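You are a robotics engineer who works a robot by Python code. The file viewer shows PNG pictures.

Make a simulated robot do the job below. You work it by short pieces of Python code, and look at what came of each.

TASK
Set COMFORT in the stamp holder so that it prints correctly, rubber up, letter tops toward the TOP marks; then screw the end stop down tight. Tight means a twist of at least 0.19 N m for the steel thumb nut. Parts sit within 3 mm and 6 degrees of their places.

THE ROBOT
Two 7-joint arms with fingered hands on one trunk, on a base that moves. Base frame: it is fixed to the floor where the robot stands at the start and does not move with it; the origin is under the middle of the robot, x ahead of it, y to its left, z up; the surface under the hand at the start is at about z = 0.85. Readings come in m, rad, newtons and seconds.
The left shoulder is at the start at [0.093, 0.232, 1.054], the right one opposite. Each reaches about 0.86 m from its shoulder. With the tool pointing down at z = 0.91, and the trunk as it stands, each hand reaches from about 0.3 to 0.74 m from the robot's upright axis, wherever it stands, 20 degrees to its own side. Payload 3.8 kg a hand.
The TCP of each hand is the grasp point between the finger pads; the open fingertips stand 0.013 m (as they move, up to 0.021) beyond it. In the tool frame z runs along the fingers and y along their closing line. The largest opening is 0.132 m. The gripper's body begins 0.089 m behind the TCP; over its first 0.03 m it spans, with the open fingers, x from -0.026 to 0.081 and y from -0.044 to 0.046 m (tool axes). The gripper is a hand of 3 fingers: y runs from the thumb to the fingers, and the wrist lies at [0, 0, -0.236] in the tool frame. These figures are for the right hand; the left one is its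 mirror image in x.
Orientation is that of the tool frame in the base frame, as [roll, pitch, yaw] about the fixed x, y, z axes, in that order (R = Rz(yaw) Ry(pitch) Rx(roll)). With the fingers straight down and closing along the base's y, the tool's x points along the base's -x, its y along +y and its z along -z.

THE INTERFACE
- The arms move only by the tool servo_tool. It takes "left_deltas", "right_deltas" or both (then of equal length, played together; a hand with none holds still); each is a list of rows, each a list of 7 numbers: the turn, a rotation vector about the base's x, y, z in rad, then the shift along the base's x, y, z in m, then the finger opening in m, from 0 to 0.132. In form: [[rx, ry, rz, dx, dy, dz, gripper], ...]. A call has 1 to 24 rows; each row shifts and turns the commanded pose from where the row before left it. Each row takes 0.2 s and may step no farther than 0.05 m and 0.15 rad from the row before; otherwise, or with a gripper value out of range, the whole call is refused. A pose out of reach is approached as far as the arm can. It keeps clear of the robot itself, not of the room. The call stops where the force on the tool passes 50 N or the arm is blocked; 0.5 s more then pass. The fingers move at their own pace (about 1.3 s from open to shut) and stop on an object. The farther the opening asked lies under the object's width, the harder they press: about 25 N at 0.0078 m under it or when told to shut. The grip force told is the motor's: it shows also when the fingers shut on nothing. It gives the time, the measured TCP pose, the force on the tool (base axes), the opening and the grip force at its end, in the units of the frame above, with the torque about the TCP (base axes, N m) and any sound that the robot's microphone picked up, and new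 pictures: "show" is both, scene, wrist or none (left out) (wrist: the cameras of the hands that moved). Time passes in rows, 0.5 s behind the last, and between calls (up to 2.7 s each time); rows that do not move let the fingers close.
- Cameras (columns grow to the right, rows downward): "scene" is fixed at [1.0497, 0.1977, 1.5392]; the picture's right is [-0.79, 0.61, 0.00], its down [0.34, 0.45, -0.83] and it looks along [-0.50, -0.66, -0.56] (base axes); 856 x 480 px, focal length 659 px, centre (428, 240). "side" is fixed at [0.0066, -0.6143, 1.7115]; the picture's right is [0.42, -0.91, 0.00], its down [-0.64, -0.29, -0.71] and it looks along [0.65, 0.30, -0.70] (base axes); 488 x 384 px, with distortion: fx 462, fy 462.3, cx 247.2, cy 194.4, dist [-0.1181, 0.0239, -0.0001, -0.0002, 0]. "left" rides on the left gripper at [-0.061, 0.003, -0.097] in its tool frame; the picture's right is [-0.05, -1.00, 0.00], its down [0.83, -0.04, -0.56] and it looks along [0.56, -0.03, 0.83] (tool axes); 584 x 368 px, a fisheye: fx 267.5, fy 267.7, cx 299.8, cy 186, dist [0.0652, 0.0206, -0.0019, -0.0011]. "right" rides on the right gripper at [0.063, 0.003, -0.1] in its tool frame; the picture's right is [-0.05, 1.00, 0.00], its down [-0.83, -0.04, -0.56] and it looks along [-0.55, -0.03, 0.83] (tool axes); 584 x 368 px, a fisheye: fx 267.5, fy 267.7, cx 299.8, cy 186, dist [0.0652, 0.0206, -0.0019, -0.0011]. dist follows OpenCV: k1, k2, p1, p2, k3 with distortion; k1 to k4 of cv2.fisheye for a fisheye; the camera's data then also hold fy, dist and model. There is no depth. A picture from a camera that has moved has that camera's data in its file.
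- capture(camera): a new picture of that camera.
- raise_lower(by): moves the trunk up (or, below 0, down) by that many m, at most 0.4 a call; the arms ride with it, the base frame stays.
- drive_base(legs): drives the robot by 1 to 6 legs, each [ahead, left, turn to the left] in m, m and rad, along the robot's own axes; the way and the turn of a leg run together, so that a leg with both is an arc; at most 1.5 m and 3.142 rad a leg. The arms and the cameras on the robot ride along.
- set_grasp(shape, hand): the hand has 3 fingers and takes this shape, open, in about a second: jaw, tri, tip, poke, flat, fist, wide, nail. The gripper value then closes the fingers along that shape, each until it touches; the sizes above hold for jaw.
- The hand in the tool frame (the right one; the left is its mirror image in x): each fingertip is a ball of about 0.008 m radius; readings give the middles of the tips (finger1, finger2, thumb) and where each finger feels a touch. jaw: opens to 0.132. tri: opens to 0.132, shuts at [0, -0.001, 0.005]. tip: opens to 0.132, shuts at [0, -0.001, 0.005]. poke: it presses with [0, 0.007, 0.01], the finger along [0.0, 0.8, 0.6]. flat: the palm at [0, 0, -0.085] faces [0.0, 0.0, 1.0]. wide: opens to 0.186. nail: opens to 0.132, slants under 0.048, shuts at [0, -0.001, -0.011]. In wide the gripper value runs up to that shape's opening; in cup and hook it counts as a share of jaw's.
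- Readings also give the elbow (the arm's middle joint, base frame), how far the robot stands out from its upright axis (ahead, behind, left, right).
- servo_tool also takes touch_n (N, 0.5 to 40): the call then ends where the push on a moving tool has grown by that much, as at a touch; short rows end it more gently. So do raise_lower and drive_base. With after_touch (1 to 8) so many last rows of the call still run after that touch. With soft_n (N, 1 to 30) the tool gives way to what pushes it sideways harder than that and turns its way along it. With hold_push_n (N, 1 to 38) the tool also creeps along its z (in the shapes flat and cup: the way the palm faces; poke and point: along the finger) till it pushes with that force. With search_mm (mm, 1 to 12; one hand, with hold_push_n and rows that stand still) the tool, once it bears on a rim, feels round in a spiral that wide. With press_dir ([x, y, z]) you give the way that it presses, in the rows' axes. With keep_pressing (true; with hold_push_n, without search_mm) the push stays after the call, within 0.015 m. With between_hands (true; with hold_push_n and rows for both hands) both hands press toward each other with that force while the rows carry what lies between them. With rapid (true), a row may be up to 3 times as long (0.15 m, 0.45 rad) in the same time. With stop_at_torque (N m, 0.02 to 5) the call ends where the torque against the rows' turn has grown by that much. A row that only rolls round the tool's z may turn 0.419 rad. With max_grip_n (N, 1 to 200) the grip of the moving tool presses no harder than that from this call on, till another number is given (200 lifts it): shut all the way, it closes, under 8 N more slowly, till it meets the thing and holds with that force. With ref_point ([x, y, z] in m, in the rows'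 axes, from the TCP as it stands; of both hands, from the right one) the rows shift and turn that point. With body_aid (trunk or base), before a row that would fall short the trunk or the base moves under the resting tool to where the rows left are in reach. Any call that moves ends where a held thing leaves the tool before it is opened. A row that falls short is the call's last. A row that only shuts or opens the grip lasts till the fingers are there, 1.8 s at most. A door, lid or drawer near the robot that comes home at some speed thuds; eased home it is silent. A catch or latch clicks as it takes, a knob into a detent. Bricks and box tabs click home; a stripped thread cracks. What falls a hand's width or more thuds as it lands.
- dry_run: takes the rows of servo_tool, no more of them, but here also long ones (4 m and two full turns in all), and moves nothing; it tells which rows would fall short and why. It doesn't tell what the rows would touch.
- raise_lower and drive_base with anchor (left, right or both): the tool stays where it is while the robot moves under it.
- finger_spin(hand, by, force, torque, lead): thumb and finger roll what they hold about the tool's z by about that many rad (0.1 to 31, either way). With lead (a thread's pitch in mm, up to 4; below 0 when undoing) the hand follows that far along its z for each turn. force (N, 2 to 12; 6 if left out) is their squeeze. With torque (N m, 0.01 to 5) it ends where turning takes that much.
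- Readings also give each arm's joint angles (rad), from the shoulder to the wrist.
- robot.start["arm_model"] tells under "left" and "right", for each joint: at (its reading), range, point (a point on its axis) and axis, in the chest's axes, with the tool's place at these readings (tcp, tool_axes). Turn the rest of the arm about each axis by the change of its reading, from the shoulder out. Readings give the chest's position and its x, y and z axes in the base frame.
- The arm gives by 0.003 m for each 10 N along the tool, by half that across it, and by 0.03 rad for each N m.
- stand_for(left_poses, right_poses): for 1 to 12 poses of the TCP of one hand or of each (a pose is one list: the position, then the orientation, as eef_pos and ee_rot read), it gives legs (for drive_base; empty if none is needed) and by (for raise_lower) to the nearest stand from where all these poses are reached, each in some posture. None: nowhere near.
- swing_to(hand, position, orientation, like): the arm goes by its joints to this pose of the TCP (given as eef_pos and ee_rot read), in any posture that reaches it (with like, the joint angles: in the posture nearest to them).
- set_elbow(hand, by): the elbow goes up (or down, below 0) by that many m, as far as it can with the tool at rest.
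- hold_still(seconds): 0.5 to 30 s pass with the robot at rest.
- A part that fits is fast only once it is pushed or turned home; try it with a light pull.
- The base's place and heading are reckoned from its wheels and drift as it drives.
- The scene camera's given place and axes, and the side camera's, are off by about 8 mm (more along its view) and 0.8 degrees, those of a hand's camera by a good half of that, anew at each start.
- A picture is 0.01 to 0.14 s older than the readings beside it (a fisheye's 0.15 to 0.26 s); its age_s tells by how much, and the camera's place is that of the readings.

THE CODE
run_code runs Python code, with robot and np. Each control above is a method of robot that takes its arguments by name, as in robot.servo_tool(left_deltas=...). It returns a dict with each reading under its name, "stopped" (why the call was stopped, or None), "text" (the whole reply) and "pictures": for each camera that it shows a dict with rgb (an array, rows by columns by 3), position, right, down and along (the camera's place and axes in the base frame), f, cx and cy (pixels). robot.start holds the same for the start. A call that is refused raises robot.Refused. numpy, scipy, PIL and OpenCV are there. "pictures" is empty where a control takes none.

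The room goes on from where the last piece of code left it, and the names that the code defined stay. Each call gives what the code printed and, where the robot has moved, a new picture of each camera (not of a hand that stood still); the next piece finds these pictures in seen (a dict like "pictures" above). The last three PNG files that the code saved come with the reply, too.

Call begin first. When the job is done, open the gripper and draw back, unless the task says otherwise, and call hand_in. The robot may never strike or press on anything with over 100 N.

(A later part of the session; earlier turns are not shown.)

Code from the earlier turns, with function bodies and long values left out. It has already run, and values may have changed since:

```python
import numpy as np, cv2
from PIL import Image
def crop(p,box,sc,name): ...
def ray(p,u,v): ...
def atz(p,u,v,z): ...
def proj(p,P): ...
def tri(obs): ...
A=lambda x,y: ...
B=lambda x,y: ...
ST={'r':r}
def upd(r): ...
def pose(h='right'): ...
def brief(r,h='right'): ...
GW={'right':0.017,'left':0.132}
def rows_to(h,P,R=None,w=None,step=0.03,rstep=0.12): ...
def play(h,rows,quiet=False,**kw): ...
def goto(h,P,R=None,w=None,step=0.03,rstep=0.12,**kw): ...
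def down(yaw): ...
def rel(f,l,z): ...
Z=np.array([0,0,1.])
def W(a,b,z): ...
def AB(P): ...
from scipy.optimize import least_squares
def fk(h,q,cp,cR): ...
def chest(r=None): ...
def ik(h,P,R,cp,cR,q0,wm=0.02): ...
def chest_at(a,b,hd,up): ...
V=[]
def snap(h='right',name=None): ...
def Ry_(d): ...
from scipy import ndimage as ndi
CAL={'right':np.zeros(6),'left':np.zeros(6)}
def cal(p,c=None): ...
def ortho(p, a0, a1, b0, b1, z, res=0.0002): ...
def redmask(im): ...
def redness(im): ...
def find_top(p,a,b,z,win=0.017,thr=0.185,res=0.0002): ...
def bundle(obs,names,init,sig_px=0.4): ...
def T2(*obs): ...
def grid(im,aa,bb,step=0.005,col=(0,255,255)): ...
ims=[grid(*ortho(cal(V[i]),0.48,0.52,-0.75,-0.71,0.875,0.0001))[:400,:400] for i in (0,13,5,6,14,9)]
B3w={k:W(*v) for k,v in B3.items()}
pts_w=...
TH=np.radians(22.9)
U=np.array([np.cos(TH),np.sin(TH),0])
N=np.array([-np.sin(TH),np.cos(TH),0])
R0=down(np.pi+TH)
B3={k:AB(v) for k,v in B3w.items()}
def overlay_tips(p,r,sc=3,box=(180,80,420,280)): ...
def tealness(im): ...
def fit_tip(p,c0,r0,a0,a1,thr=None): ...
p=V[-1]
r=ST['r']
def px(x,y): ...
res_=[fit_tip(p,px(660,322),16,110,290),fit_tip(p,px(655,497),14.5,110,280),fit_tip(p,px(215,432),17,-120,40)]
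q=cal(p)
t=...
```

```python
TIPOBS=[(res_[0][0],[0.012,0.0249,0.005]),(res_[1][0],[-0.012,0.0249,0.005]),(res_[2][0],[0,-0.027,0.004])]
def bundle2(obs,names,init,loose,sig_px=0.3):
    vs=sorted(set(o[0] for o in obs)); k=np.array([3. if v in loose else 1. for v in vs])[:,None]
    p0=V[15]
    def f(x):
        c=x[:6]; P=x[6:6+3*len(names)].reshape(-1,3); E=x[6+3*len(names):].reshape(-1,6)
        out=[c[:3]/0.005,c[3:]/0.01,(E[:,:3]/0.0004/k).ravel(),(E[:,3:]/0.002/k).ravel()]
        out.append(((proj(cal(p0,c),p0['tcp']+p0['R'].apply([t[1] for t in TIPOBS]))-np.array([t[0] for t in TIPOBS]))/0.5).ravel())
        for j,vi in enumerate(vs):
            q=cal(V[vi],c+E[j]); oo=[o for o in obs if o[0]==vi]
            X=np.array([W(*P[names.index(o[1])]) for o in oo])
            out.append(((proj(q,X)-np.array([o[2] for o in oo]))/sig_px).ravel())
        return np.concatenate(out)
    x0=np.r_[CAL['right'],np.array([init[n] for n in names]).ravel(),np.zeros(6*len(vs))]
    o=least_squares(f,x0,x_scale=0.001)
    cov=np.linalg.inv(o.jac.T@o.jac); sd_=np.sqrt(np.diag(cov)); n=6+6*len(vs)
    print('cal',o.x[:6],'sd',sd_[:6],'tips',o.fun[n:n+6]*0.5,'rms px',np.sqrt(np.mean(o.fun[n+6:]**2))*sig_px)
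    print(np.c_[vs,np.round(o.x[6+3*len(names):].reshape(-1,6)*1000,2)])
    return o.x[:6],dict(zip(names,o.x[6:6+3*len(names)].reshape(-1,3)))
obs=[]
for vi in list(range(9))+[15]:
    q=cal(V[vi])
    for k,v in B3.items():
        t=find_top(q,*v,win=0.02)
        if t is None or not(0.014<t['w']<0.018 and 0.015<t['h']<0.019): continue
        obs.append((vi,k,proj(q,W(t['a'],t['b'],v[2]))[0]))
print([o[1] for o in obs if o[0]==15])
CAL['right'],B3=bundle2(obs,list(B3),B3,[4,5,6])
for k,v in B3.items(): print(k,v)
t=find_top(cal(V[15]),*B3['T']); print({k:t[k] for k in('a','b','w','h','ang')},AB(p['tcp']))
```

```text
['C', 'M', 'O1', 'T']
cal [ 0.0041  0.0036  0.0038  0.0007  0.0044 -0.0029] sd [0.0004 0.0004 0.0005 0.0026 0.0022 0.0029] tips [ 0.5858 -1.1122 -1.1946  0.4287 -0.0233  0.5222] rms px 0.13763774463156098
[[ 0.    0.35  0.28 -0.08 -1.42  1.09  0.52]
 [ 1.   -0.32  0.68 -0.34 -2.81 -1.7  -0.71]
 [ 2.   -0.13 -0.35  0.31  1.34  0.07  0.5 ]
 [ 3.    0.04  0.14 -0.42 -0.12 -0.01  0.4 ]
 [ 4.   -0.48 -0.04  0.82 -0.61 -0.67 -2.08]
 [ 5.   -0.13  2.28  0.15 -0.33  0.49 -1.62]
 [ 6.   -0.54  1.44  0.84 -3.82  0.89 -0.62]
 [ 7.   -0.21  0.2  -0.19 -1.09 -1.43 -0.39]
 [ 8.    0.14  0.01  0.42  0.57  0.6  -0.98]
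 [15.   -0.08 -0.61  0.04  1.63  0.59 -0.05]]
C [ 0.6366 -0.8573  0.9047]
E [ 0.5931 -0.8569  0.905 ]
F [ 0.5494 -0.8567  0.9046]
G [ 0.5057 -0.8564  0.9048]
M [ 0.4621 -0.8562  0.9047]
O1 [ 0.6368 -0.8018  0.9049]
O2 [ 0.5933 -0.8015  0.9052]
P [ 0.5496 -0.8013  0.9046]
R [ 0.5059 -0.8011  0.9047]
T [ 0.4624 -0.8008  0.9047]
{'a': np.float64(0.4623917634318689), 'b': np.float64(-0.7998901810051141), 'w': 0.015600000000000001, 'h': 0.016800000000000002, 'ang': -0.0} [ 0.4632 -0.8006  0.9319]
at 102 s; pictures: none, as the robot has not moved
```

```python
def fine(h,P,R=None,w=None,tol=0.0005,n=3,**kw):
    for i in range(n):
        r=goto(h,P,R,w,quiet=True,**kw)
        if r['stopped']: break
        p0,Rm=pose(h)
        if np.linalg.norm(p0-P)<tol and (R is None or (R*Rm.inv()).magnitude()<0.005): break
    return r
def tb(h='right'):
    r=ST['r']; p0,Rm=pose(h)
    print('t',r['t'],'abz',AB(p0),'drot',np.round(np.degrees(AB((Rm*R0.inv()).as_rotvec())),2),'F',np.round(AB(r[h+'_contact_force']),1),'T',np.round(AB(r[h+'_ft_torque']),3),'w',r[h+'_width'],'g',r[h+'_grip_force'],'stop',r['stopped'])
fine('right',W(0.4624,-0.8000,0.918),R0,0.032); tb()
fine('right',W(0.4624,-0.8000,0.903),R0,0.032,step=0.008); tb()
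p=snap()
Image.fromarray(overlay_tips(p,ST['r'],4)).save('a.png')
t=find_top(cal(p),*B3['T']); print({k:t[k] for k in('a','b','w','h','ang')},AB(p['tcp']))
```

```text
t 103.8 abz [ 0.4628 -0.8     0.9179] drot [0.21 0.   0.17] F [0.2 0.1 0.1] T [-0.012 -0.028  0.03 ] w 0.0321 g 0.1 stop None
t 105.6 abz [ 0.4616 -0.7999  0.9027] drot [ 0.21 -0.06  0.17] F [-0.5 -0.6 -0.2] T [-0.022 -0.001  0.   ] w 0.0321 g 0.1 stop None
{'a': np.float64(0.4611853864525353), 'b': np.float64(-0.8002158059950775), 'w': 0.01652755126953125, 'h': 0.01686382751464844, 'ang': -1.301952600479126} [ 0.4614 -0.7999  0.9026]
at 106 s; pictures: scene, right, side, a.png
```

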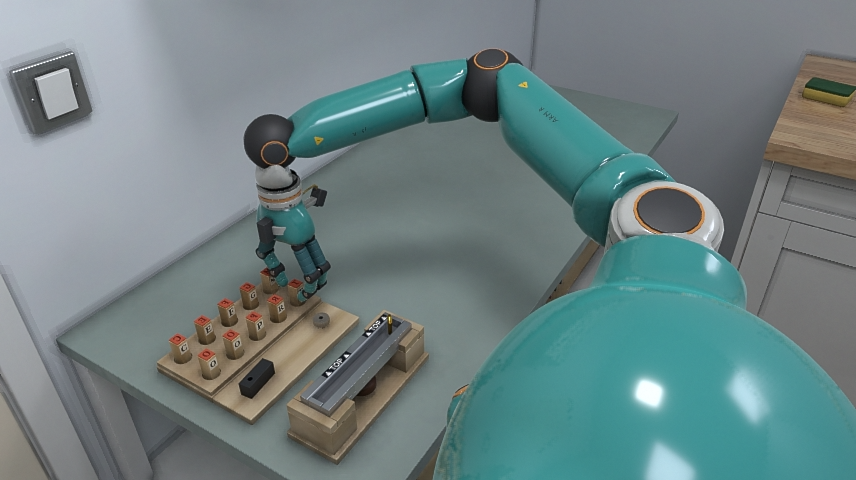

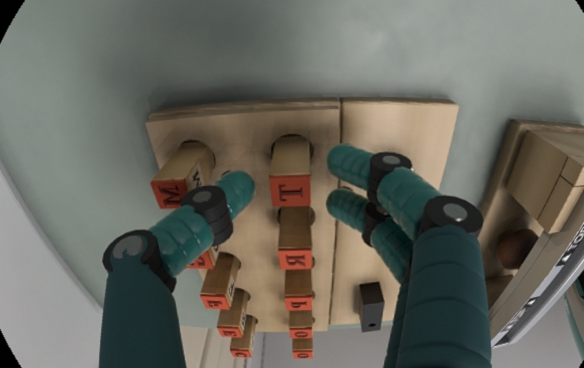

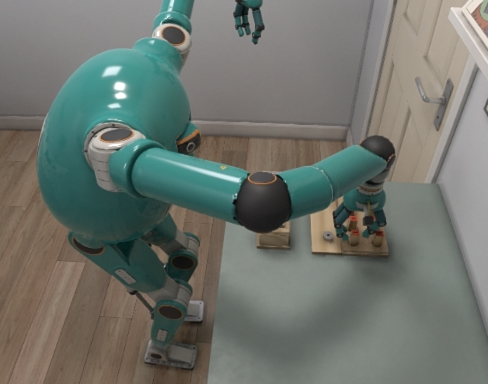

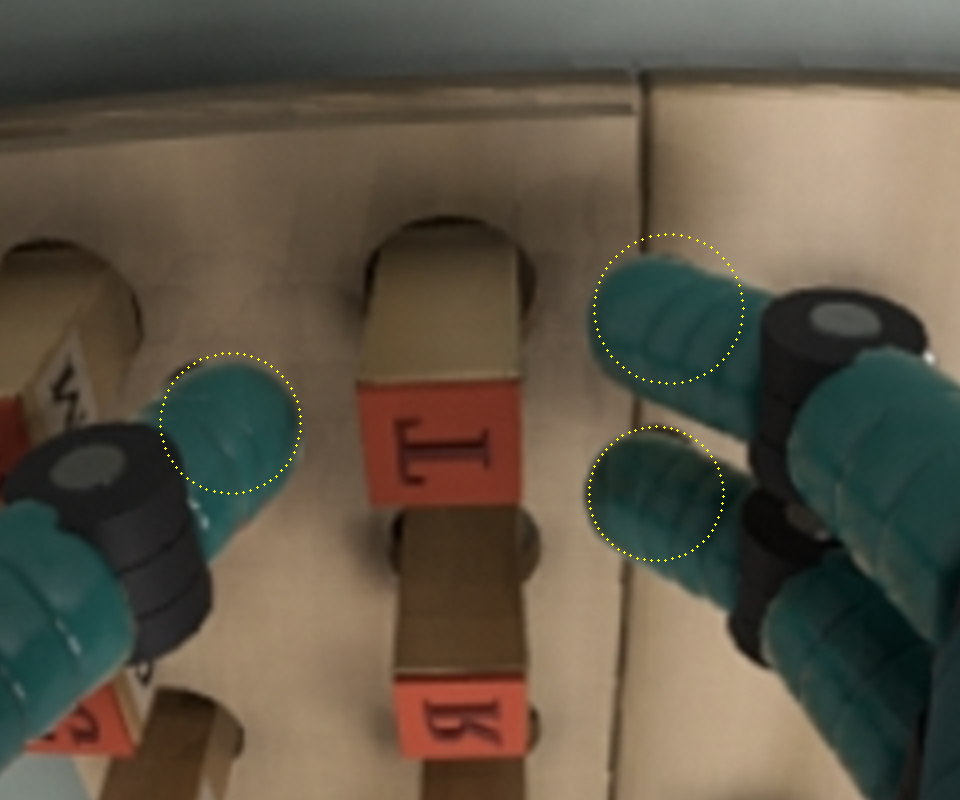

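```python
def big(p,name,box=(180,80,420,280),sc=4):
    im=cv2.resize(p['rgb'],None,fx=sc,fy=sc,interpolation=cv2.INTER_CUBIC)[box[1]*sc:box[3]*sc,box[0]*sc:box[2]*sc]
    if name: Image.fromarray(im).save(name)
    return im
r=play('right',[[0,0,0,0,0,0,0.0]],max_grip_n=6); tb(); print(r['right_fingertips'])
p=snap(); big(p,'a.png'); tb(); print(ST['r']['right_fingertips'])
```

```text
t 107.4 pos [ 0.7361 -0.5575  0.9027] rot [ 179.8   -0.1 -156.9] F [0.1, -0.7, 0.6] T [0.01, -0.01, 0.02] w 0.0138 g 4.2 stop None
    left_mean force: [-0.3, 0.0, 0.04] | right_mean force: [-0.03, 0.01, 0.0] | right_touch: [[0.0105, 0.0096, 0.0045], [-0.005, 0.0112, 0.0051], [0.0016, -0.0082, 0.0037]] | right joints allow a turn about the tool's z of: [2.269, -3.84]
t 107.4 abz [ 0.4611 -0.8     0.9027] drot [0.21 0.06 0.17] F [-0.2 -0.7  0.6] T [ 0.005 -0.013  0.02 ] w 0.0138 g 4.2 stop None
[[0.0116, 0.0167, 0.0052], [-0.012, 0.0151, 0.0055], [0.0003, -0.0152, 0.0041]]
t 107.9 abz [ 0.4613 -0.7999  0.9027] drot [0.21 0.06 0.17] F [0.8 0.2 0.3] T [-0.021 -0.024  0.02 ] w 0.0129 g 3.8 stop None
[[0.0121, 0.0154, 0.0058], [-0.0125, 0.0126, 0.0042], [0.0002, -0.0134, 0.0039]]
at 108 s; pictures: scene, right, side, a.png
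```

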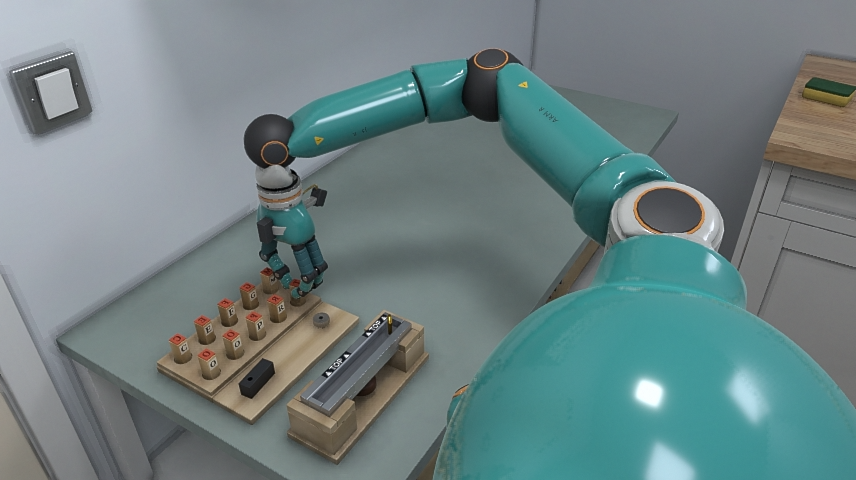

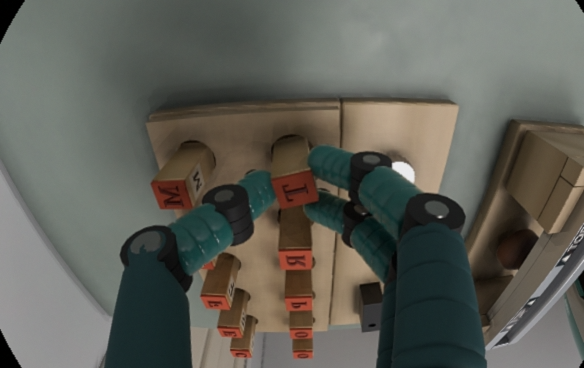

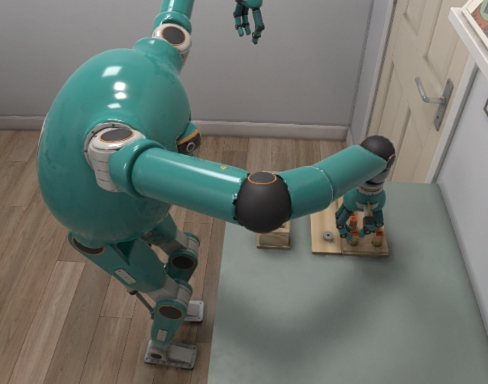

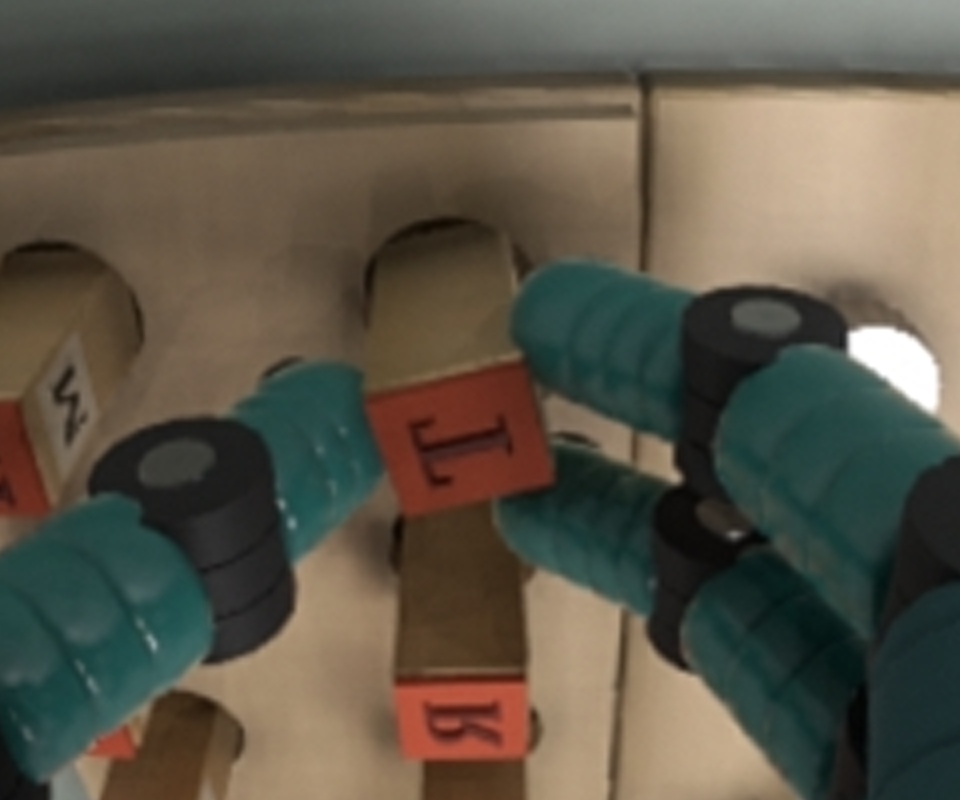

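```python
r=play('right',[[0,0,0,0,0,0,0.032]]); 
p=snap(); big(p,'a.png'); tb()
t=find_top(cal(p),*B3['T']); print({k:t[k] for k in('a','b','w','h','ang')},AB(p['tcp']))
Image.fromarray(grid(*ortho(cal(p),0.44,0.485,-0.82,-0.78,0.9047,0.0001))).save('b.png')
```

```text
t 109.3 pos [ 0.7362 -0.5573  0.9027] rot [ 179.8   -0.1 -156.9] F [-0.7, 0.0, -1.0] T [-0.01, 0.01, -0.01] w 0.0312 g 0.1 stop None
    left_mean force: [0.16, 0.1, -0.17] | right_mean force: [-0.02, 0.23, -0.03] | right joints allow a turn about the tool's z of: [2.269, -3.84]
t 109.8 abz [ 0.4613 -0.7999  0.9027] drot [0.21 0.06 0.17] F [-0.6 -1.1  0.1] T [0.013 0.005 0.05 ] w 0.031 g 0.1 stop None
{'a': np.float64(0.46139899699593706), 'b': np.float64(-0.7997852722922872), 'w': 0.01671752471923828, 'h': 0.017089366149902346, 'ang': 12.171455383300781} [ 0.4613 -0.7999  0.9027]
at 110 s; pictures: scene, right, side, a.png, b.png
```

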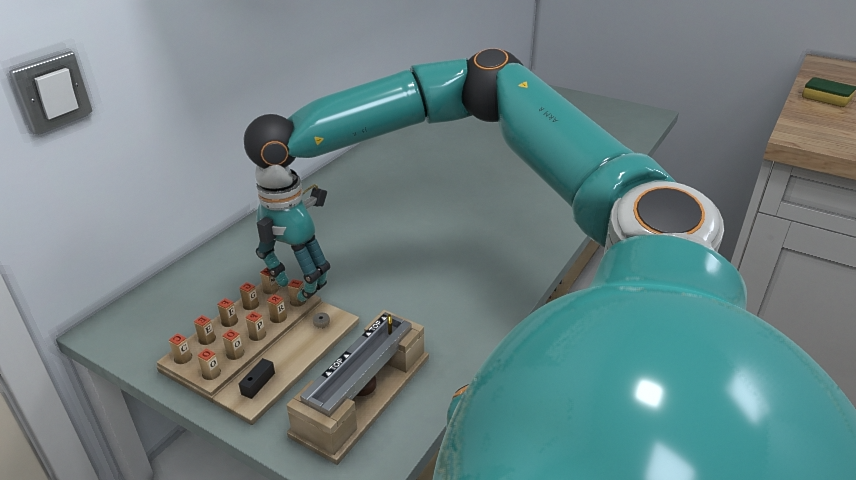

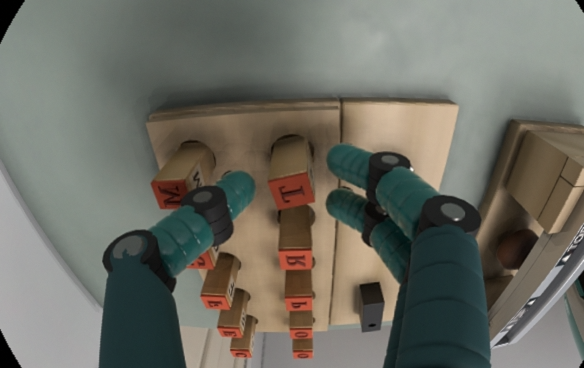

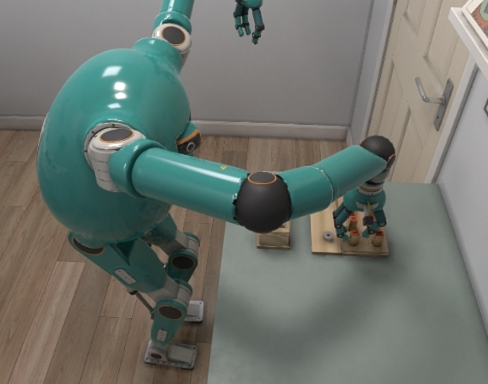

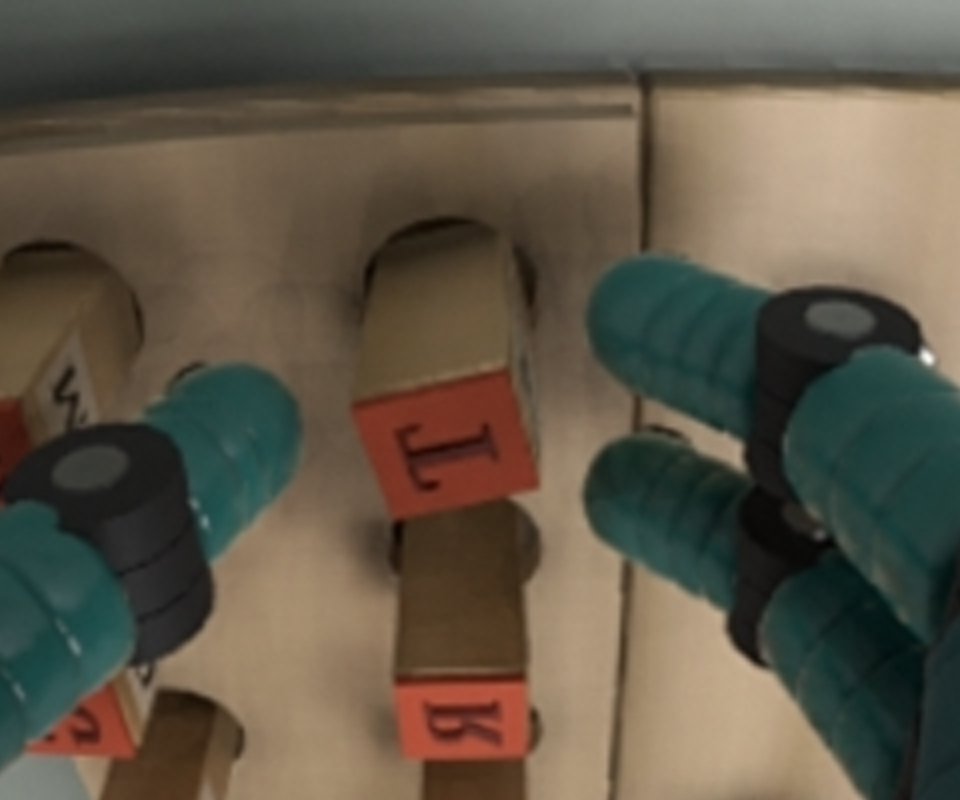

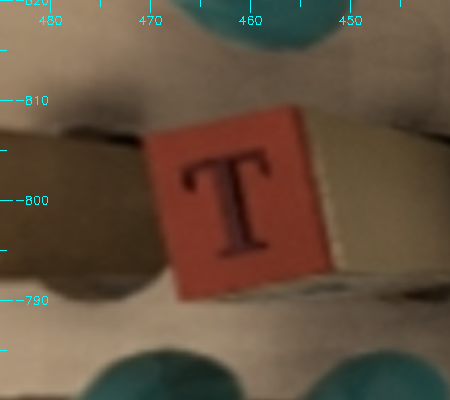

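```python
def Ry_(d): return down(np.pi+TH+np.radians(d))
PH=20.6
def tcp_for(a,b,z,ang,off=(-0.006,-0.0005)):
    R=Ry_(ang+PH); P=W(a,b,z)-R.apply([off[0],off[1],0]); return P,R
P,R=tcp_for(0.4619,-0.7998,0.903,12.2)
fine('right',W(0.4615,-0.80,0.925),None,0.034)
fine('right',P+[0,0,0.022],R,0.034)
fine('right',P,R,0.034,step=0.008); tb()
p=snap(); big(p,'a.png')
t=find_top(cal(p),*B3['T']); print({k:t[k] for k in('a','b','w','h','ang')},p['R'].inv().apply(W(t['a'],t['b'],0.9047)-p['tcp']))
```

```text
t 116.3 abz [ 0.4583 -0.8025  0.9042] drot [-0.01 -0.3  32.77] F [ 0.1  0.5 -0.8] T [0.004 0.009 0.03 ] w 0.0339 g 0.1 stop None
{'a': np.float64(0.4619080465905031), 'b': np.float64(-0.8013954036132006), 'w': 0.016827931213378906, 'h': 0.01741319580078125, 'ang': 12.724357604980469} [-0.0037 -0.001  -0.0003]
at 117 s; pictures: scene, right, side, a.png
```

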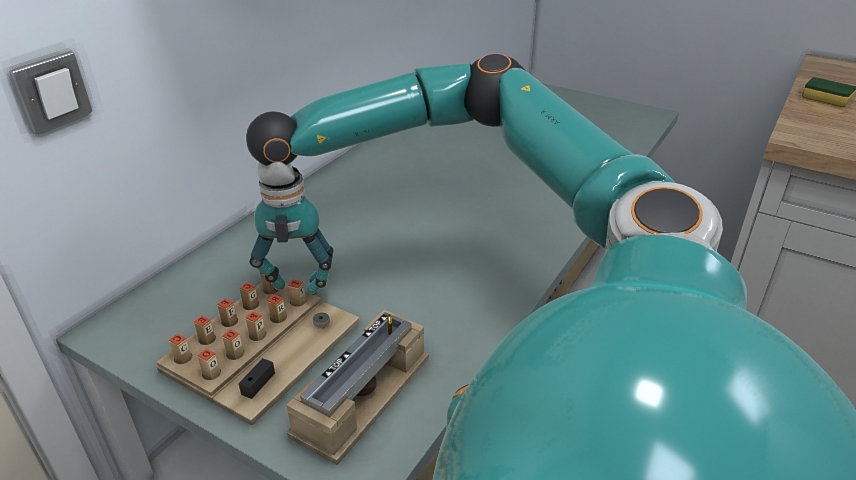

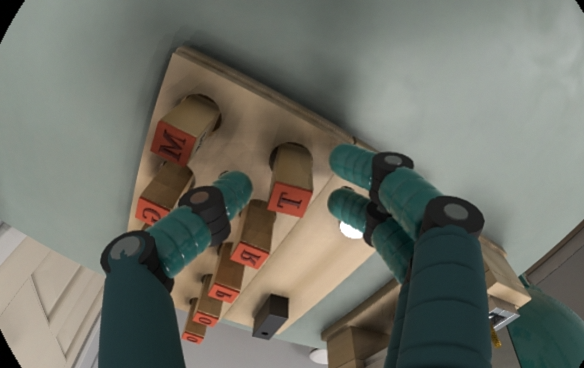

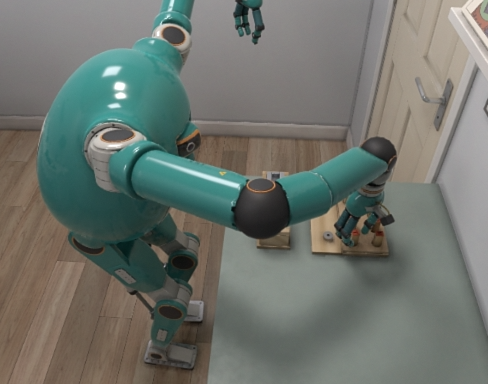

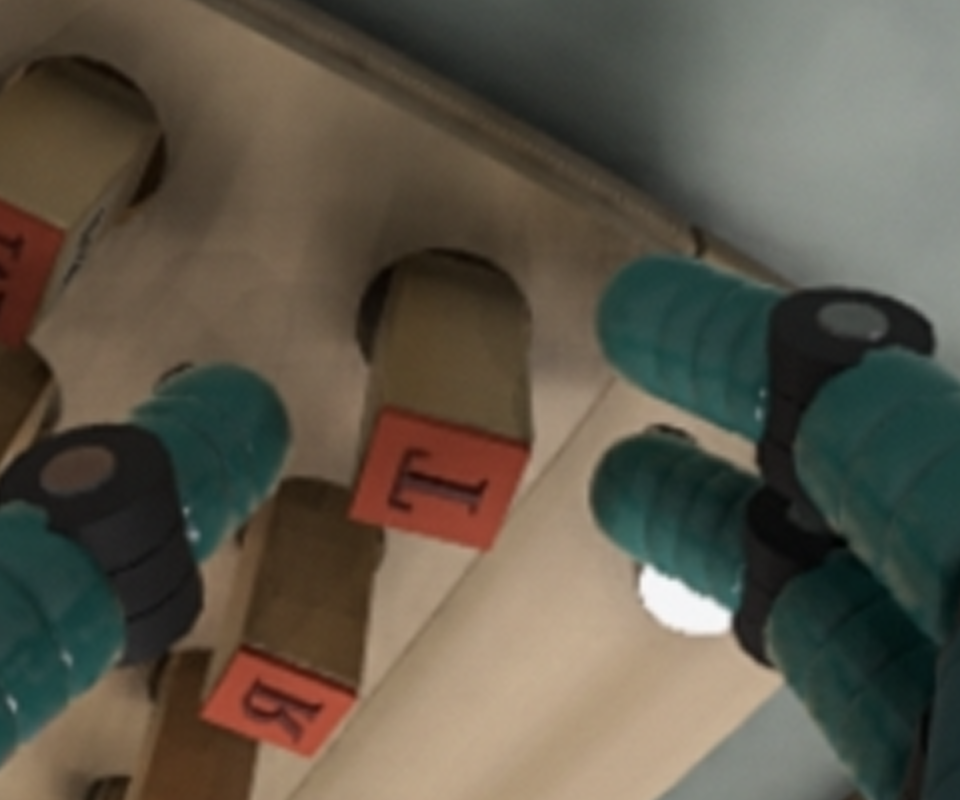

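```python
def top_fit(p,a,b,z,ang=0.,win=0.016,sz=(0.0152,0.0171),show=None):
    q=cal(p); res=0.0001
    t=find_top(q,a,b,z,win=win,res=0.0002)
    if t is not None:
        a,b=t['a'],t['b']
        if abs(t['ang']-ang)<15: ang=t['ang']
    f=redness(q['rgb']).astype(np.float32)
    cam=AB(q['position'])
    for it in range(3):
        e1=np.array([np.cos(np.radians(ang)),np.sin(np.radians(ang))]); e2=np.array([-e1[1],e1[0]])
        E={}
        for ax,(en,et,hn,ht) in enumerate(((e1,e2,sz[0]/2,sz[1]/2),(e2,e1,sz[1]/2,sz[0]/2))):
            for sg in (1,-1):
                ss=np.linspace(-ht+0.002,ht-0.002,13); ts=np.arange(hn-0.002,hn+0.003,0.00005); out=[]
                for s_ in ss:
                    xy=np.array([a,b])+s_*et+sg*ts[:,None]*en
                    uv=proj(q,xy[:,:1]*U+xy[:,1:]*N+z*Z)
                    v=ndi.map_coordinates(f,[uv[:,1],uv[:,0]],order=1)
                    g=-np.gradient(ndi.gaussian_filter1d(v,6,mode='nearest')); out.append(ts[np.argmax(g)])
                o=least_squares(lambda x:(x[0]+x[1]*ss-np.array(out))*1000,[np.median(out),0],loss='soft_l1',f_scale=0.1,x_scale=[1e-3,0.1])
                E[ax,sg]=o.x
        d=[];slopes=[]
        for ax,en in enumerate((e1,e2)):
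            co=(cam[:2]-[a,b])@en
            if abs(co)<0.010: d.append((E[ax,1][0]-E[ax,-1][0])/2)
            else:
                sg=-int(np.sign(co)); d.append(sg*(E[ax,sg][0]-sz[ax]/2))
            for sg in(1,-1): slopes.append(E[ax,sg][1]*sg*(-1 if ax==0 else 1))
        a,b=np.array([a,b])+d[0]*e1+d[1]*e2; ang+=np.degrees(np.median(slopes))
    return dict(a=a,b=b,ang=ang,w=E[0,1][0]+E[0,-1][0],h=E[1,1][0]+E[1,-1][0],tool=p['R'].inv().apply(W(a,b,z)-p['tcp']),sl=np.round(np.degrees(slopes),1))
def pt(t): print('a %.4f b %.4f ang %.1f w %.1f h %.1f'%(t['a'],t['b'],t['ang'],t['w']*1e3,t['h']*1e3),'tool',t['tool'],t['sl'])
for i in (0,3,15,16): pt(top_fit(V[i],*B3['T']))
pt(top_fit(V[-2],*B3['T'],12)); pt(top_fit(V[-1],*B3['T'],12))
print('aim',AB(P))
for i in range(3):
    p0=pose()[0]; goto('right',P,None,quiet=True); print('cmd',AB(P-p0),'did',AB(pose()[0]-p0)); 
    upd(robot.hold_still(seconds=0.5)); print('   later',AB(pose()[0]-p0))
```

```text
a 0.4630 b -0.8013 ang -0.4 w 15.2 h 17.3 tool [0.0341 0.0226 0.095 ] [-0.4  0.1 -0.   0.7]
a 0.4620 b -0.8014 ang -2.3 w 15.5 h 18.3 tool [0.0742 0.0113 0.0843] [ 2.6 -1.7  1.9 -4.8]
a 0.4626 b -0.7999 ang -0.7 w 15.6 h 16.9 tool [0.0004 0.001  0.0271] [ 1.2 -0.3 -0.7  0.1]
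a 0.4618 b -0.8003 ang -0.7 w 16.4 h 16.8 tool [-0.0004 -0.0004 -0.0021] [-2.1  0.3 -0.4  0.7]
a 0.4618 b -0.7995 ang 12.1 w 16.2 h 17.0 tool [-0.0005  0.0004 -0.002 ] [ 2.6 -0.4 -0.2  0.1]
a 0.4621 b -0.8011 ang 12.7 w 16.0 h 17.3 tool [-0.004  -0.0009 -0.0003] [ 3.2 -0.3  0.3 -1.7]
aim [ 0.4566 -0.8026  0.903 ]
cmd [-0.0016 -0.0001 -0.0014] did [-0.0027  0.0018 -0.001 ]
   later [-0.0025  0.0018 -0.001 ]
cmd [ 0.0009 -0.0019 -0.0004] did [ 0.0013 -0.0026  0.001 ]
   later [ 0.0014 -0.0024  0.0008]
cmd [-0.0005  0.0005 -0.0012] did [-0.0013 -0.0001 -0.0019]
   later [-0.0012 -0.0001 -0.0019]
at 120 s; pictures: scene, side
```

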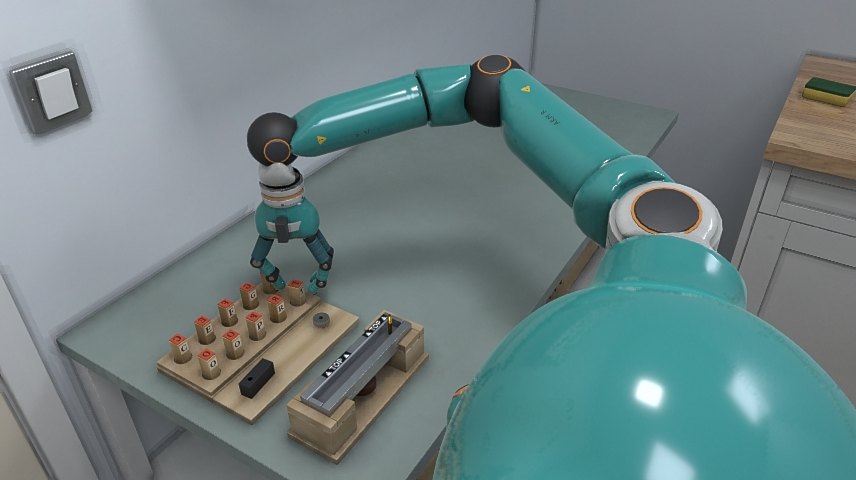

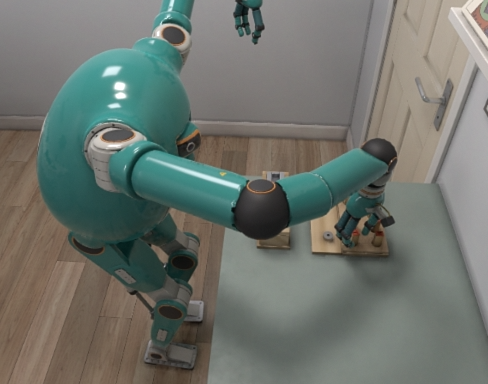

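```python
def mv(d,h='right',w=None,rot=(0,0,0),step=0.03,quiet=True,**kw):
    d=W(*d); rv=np.radians(W(*rot))
    n=max(1,int(np.ceil(max(np.linalg.norm(d)/step,np.linalg.norm(rv)/0.12)-1e-9)))
    return play(h,[list(rv/n)+list(d/n)+[GW[h] if w is None else w]]*n,quiet=quiet,**kw)
def meas_rel(ztool,ang=12):
    p=snap(); z=p['tcp'][2]-ztool
    t=top_fit(p,*B3['T'][:2],z,ang); 
    return AB(p['tcp']),-AB(Ry_(32.8).apply(t['tool'])),AB((p['R']*Ry_(32.8).inv()).as_rotvec())
print(*meas_rel(-0.002))
for d in [(0.002,0,0),(0,0.002,0),(-0.002,0,0),(0,-0.002,0),(0.001,0,0),(-0.001,0,0),(0,0,0)]:
    mv(d); print(d,*meas_rel(-0.002))
```

```text
[ 0.456  -0.8032  0.9023] [-0.007  -0.0023 -0.002 ] [ 0.0014 -0.0051 -0.0006]
(0.002, 0, 0) [ 0.4577 -0.8025  0.9022] [-0.0047 -0.0024 -0.002 ] [ 0.0014 -0.0051 -0.0006]
(0, 0.002, 0) [ 0.4566 -0.8004  0.9002] [-0.0071 -0.0009 -0.002 ] [ 0.0014 -0.0051 -0.0006]
(-0.002, 0, 0) [ 0.455  -0.8012  0.9001] [-0.0086 -0.0012 -0.002 ] [ 0.0032 -0.0039 -0.0006]
(0, -0.002, 0) [ 0.4548 -0.8017  0.9002] [-0.0082 -0.0023 -0.002 ] [ 0.0032 -0.0039 -0.0006]
(0.001, 0, 0) [ 0.4558 -0.8037  0.9008] [-0.0077 -0.0033 -0.002 ] [ 0.0014 -0.0051 -0.0006]
(-0.001, 0, 0) [ 0.4548 -0.804   0.9006] [-0.0087 -0.0034 -0.002 ] [ 0.0014 -0.0051 -0.0006]
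(0, 0, 0) [ 0.4548 -0.804   0.9007] [-0.0086 -0.0033 -0.002 ] [ 0.0014 -0.0051 -0.0006]
at 127 s; pictures: scene, side
```

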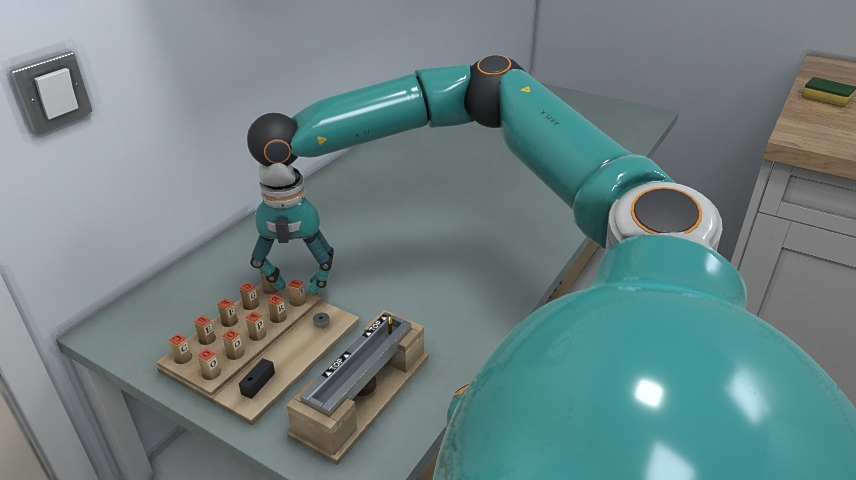

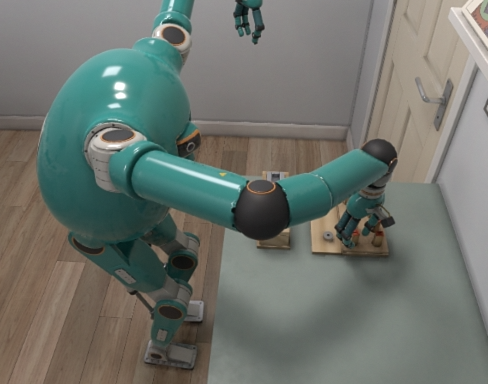

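```python
def fine(h,P,R=None,w=None,tol=0.0006,ztol=0.001,n=6,gain=0.7,**kw):
    r=goto(h,P,R,w,quiet=True,**kw)
    for i in range(n):
        if r['stopped']: break
        p0,Rm=pose(h); e=P-p0
        if np.hypot(*e[:2])<tol and abs(e[2])<ztol and (R is None or (R*Rm.inv()).magnitude()<0.012): break
        r=goto(h,p0+gain*e,R if (R is not None and (R*Rm.inv()).magnitude()>0.006) else None,w,quiet=True,**kw)
    return r
def centre_on(a,b,ztop,ang,off=(-0.006,-0.0005,-0.002),tol=0.0006,n=6):
    for i in range(n):
        p=snap(); t=top_fit(p,a,b,ztop,ang); e=t['tool']-np.array(off)
        if np.hypot(*e[:2])<tol and abs(e[2])<0.0012: break
        if i==n-1: break
        goto('right',pose()[0]+0.75*p['R'].apply(e),None,quiet=True)
    pt(t); return p,t
p,t=centre_on(*B3['T'],12.5); tb()
r=play('right',[[0,0,0,0,0,0,0.012]],max_grip_n=6); print(r['right_fingertips'])
p=snap(); big(p,'a.png'); tb(); pt(top_fit(p,*B3['T'],12))
upd(robot.hold_still(seconds=2)); p=snap(); tb(); pt(top_fit(p,*B3['T'],12)); print(ST['r']['right_fingertips'])
```

```text
a 0.4621 b -0.8007 ang 12.4 w 16.0 h 17.4 tool [-0.0066 -0.0001 -0.002 ] [ 1.3 -0.4  0.5 -0.7]
t 132.6 abz [ 0.4564 -0.8042  0.9027] drot [-0.01 -0.3  32.77] F [-0.7  0.2  0.2] T [-0.002 -0.032  0.01 ] w 0.0339 g 0.1 stop None
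t 134.5 pos [ 0.7334 -0.5632  0.9027] rot [-179.9    0.3 -124.3] F [0.7, 0.1, 0.6] T [0.0, 0.04, 0.0] w 0.014 g 5.6 stop None
    left_mean force: [0.06, 0.03, -0.04] | right_mean force: [-0.1, 0.03, 0.09] | right_touch: [-, [-0.0086, 0.0112, 0.006], [-0.0036, -0.0064, 0.003]] | right joints allow a turn about the tool's z of: [2.793, -3.142]
[[0.0123, 0.0096, 0.0044], [-0.0122, 0.016, 0.0045], [-0.0005, -0.0132, 0.0023]]
t 135.0 abz [ 0.4564 -0.8043  0.9027] drot [-0.01 -0.3  32.77] F [-0.3  0.3 -0.5] T [ 0.016 -0.039  0.01 ] w 0.0134 g 4.8 stop None
a 0.4613 b -0.7992 ang 10.0 w 16.0 h 17.8 tool [-0.0069  0.0017 -0.002 ] [ 2.8  1.7 -6.  -1.8]
t 137.5 abz [ 0.4564 -0.8043  0.9029] drot [-0.01 -0.3  32.77] F [ 0.6 -0.7  0.5] T [-0.017 -0.015  0.   ] w 0.0108 g 0.8 stop None
a 0.4614 b -0.8002 ang 10.5 w 16.0 h 18.0 tool [-0.0064  0.0008 -0.0018] [ 1.6  0.  -5.1  0.2]
[[0.0115, 0.0119, 0.0067], [-0.0122, 0.016, 0.0045], [-0.0004, -0.0147, 0.0036]]
at 137 s; pictures: scene, right, side, a.png
```

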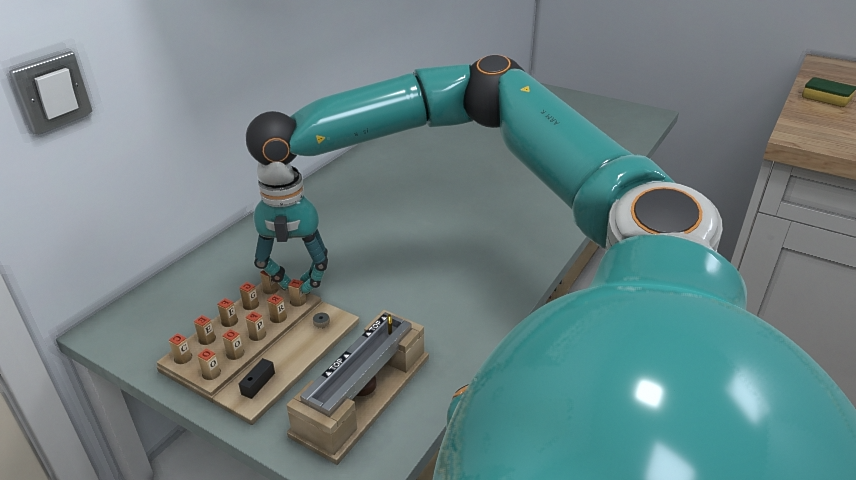

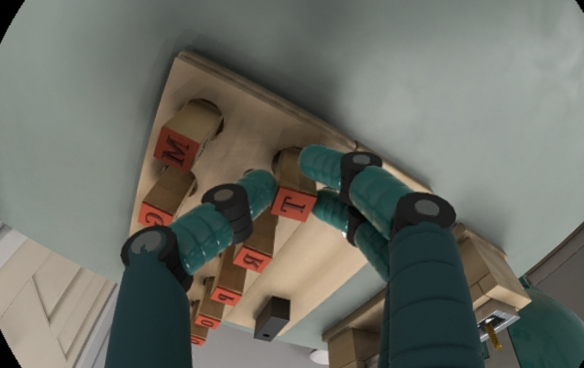

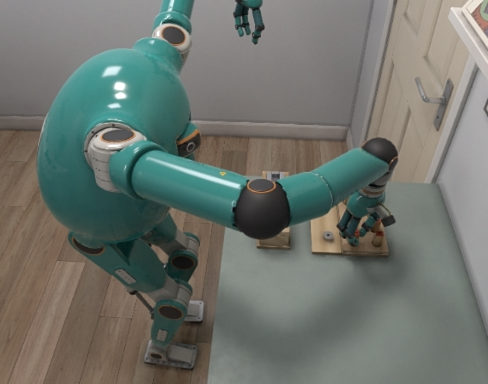

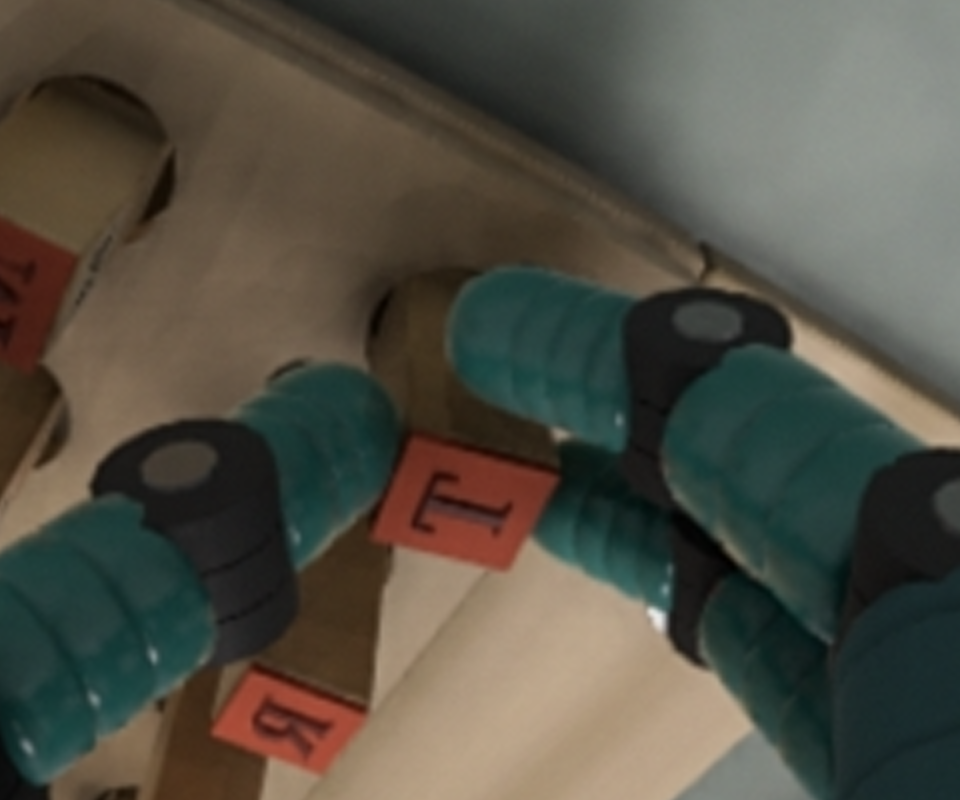

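```python
r=play('right',[[0,0,0,0,0,0,0.0]],max_grip_n=6); print(r['right_fingertips'])
for i in range(3):
    upd(robot.hold_still(seconds=1.5)); p=snap(); tb(); pt(top_fit(p,*B3['T'],12)); print(ST['r']['right_fingertips'],ST['r'].get('right_touch'))
big(p,'a.png');
```

```text
t 138.1 pos [ 0.7333 -0.5632  0.9027] rot [ 180.     0.3 -124.3] F [1.0, -0.4, 0.9] T [0.01, 0.01, -0.03] w 0.0108 g 5.8 stop None
    left_mean force: [0.06, 0.06, -0.08] | right_mean force: [0.4, 0.18, 0.25] | right_touch: [-, [-0.0087, 0.0104, 0.0054], [-0.0035, -0.0061, 0.0042]] | right joints allow a turn about the tool's z of: [2.793, -3.142]
[[0.0126, 0.0087, 0.0045], [-0.0122, 0.016, 0.0045], [-0.0003, -0.0124, 0.003]]
t 140.2 abz [ 0.4564 -0.8042  0.9028] drot [ 0.11 -0.27 32.77] F [0.1 0.3 0.1] T [-0.022 -0.001 -0.04 ] w 0.0102 g 5.6 stop None
a 0.4609 b -0.7987 ang 9.6 w 16.0 h 17.8 tool [-0.0067  0.0022 -0.0019] [ 2.6  1.1 -5.9 -1.1]
[[0.0111, 0.0074, 0.0038], [-0.0112, 0.0157, 0.0065], [-0.0003, -0.0124, 0.003]] [None, [-0.0092, 0.0106, 0.0048], [-0.0035, -0.0061, 0.0049]]
t 142.2 abz [ 0.4564 -0.8043  0.9028] drot [-0.01 -0.3  32.77] F [-0.  -0.1  0.3] T [-0.011  0.026  0.   ] w 0.0096 g 6.1 stop None
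a 0.4610 b -0.7995 ang 9.3 w 16.0 h 17.8 tool [-0.0065  0.0015 -0.0019] [ 1.4  1.4 -5.2 -1.3]
[[0.0111, 0.0074, 0.0038], [-0.0122, 0.0161, 0.0049], [0.0004, -0.0129, 0.0039]] [None, [-0.0079, 0.0099, 0.0047], [-0.0031, -0.0056, 0.0032]]
t 144.2 abz [ 0.4564 -0.8043  0.9028] drot [-0.01 -0.3  32.77] F [-1.6 -1.  -0.2] T [-0.012 -0.028  0.01 ] w 0.0096 g 6.2 stop None
a 0.4610 b -0.7995 ang 9.1 w 15.9 h 17.8 tool [-0.0065  0.0015 -0.0019] [ 1.4  1.3 -4.9 -1.4]
[[0.0111, 0.0074, 0.0038], [-0.0122, 0.0161, 0.0049], [0.0004, -0.0129, 0.0039]] [None, [-0.0084, 0.0094, 0.0056], [-0.003, -0.0061, 0.0041]]
at 144 s; pictures: scene, side, a.png
```

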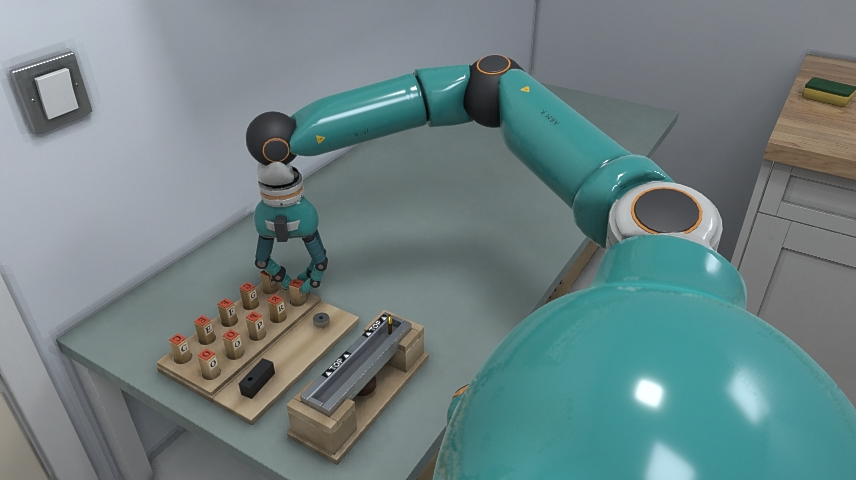

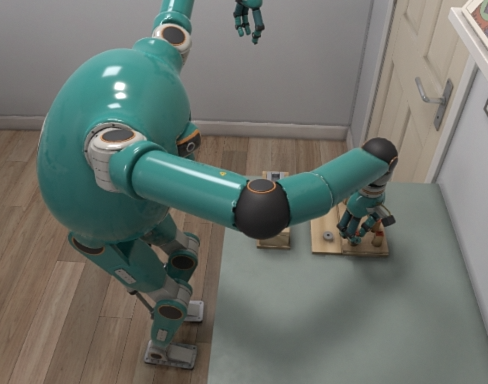

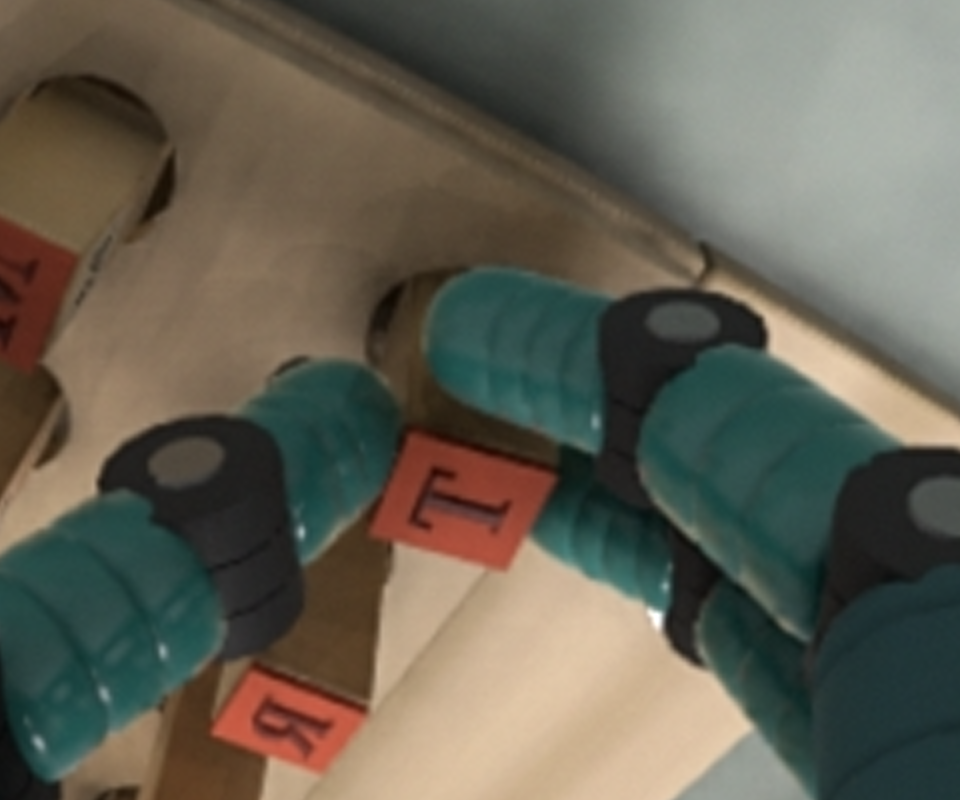

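```python
r=mv((0,0,0.02),step=0.005); tb()
r=mv((0,0,0.06),step=0.015); tb()
p=snap(); big(p,'a.png')
def inhand(p,zt=-0.002,off=(-0.0065,0.001),rel=-23.5):
    C=AB(p['tcp']+p['R'].apply([off[0],off[1],zt])); yaw=np.degrees((p['R']*R0.inv()).as_rotvec()[2])
    t=top_fit(p,*C,yaw+rel); t['rel']=t['ang']-yaw; return t
t=inhand(p); pt(t); print(t['rel'],ST['r']['right_touch'])
crop(robot.capture(camera='scene')['pictures']['scene'],(230,170,360,320),6,'b.png')
```

```text
t 145.4 abz [ 0.4561 -0.8034  0.9233] drot [-0.01 -0.3  32.77] F [ 0.3  0.2 -0.2] T [-0.018  0.008  0.   ] w 0.0096 g 6.2 stop None
t 146.5 abz [ 0.4582 -0.8042  0.9836] drot [-0.01 -0.3  32.88] F [-0.5  0.1 -0.7] T [ 0.001 -0.022 -0.01 ] w 0.0096 g 6.1 stop None
a 0.4614 b -0.7999 ang 10.8 w 15.6 h 17.5 tool [-0.005  0.002 -0.002] [ 1.7  0.9 -5.  -0.7]
-21.98958220073615 [None, [-0.0089, 0.0103, 0.0049], [-0.0031, -0.0065, 0.0037]]
at 147 s; pictures: scene, right, side, a.png, b.png
```

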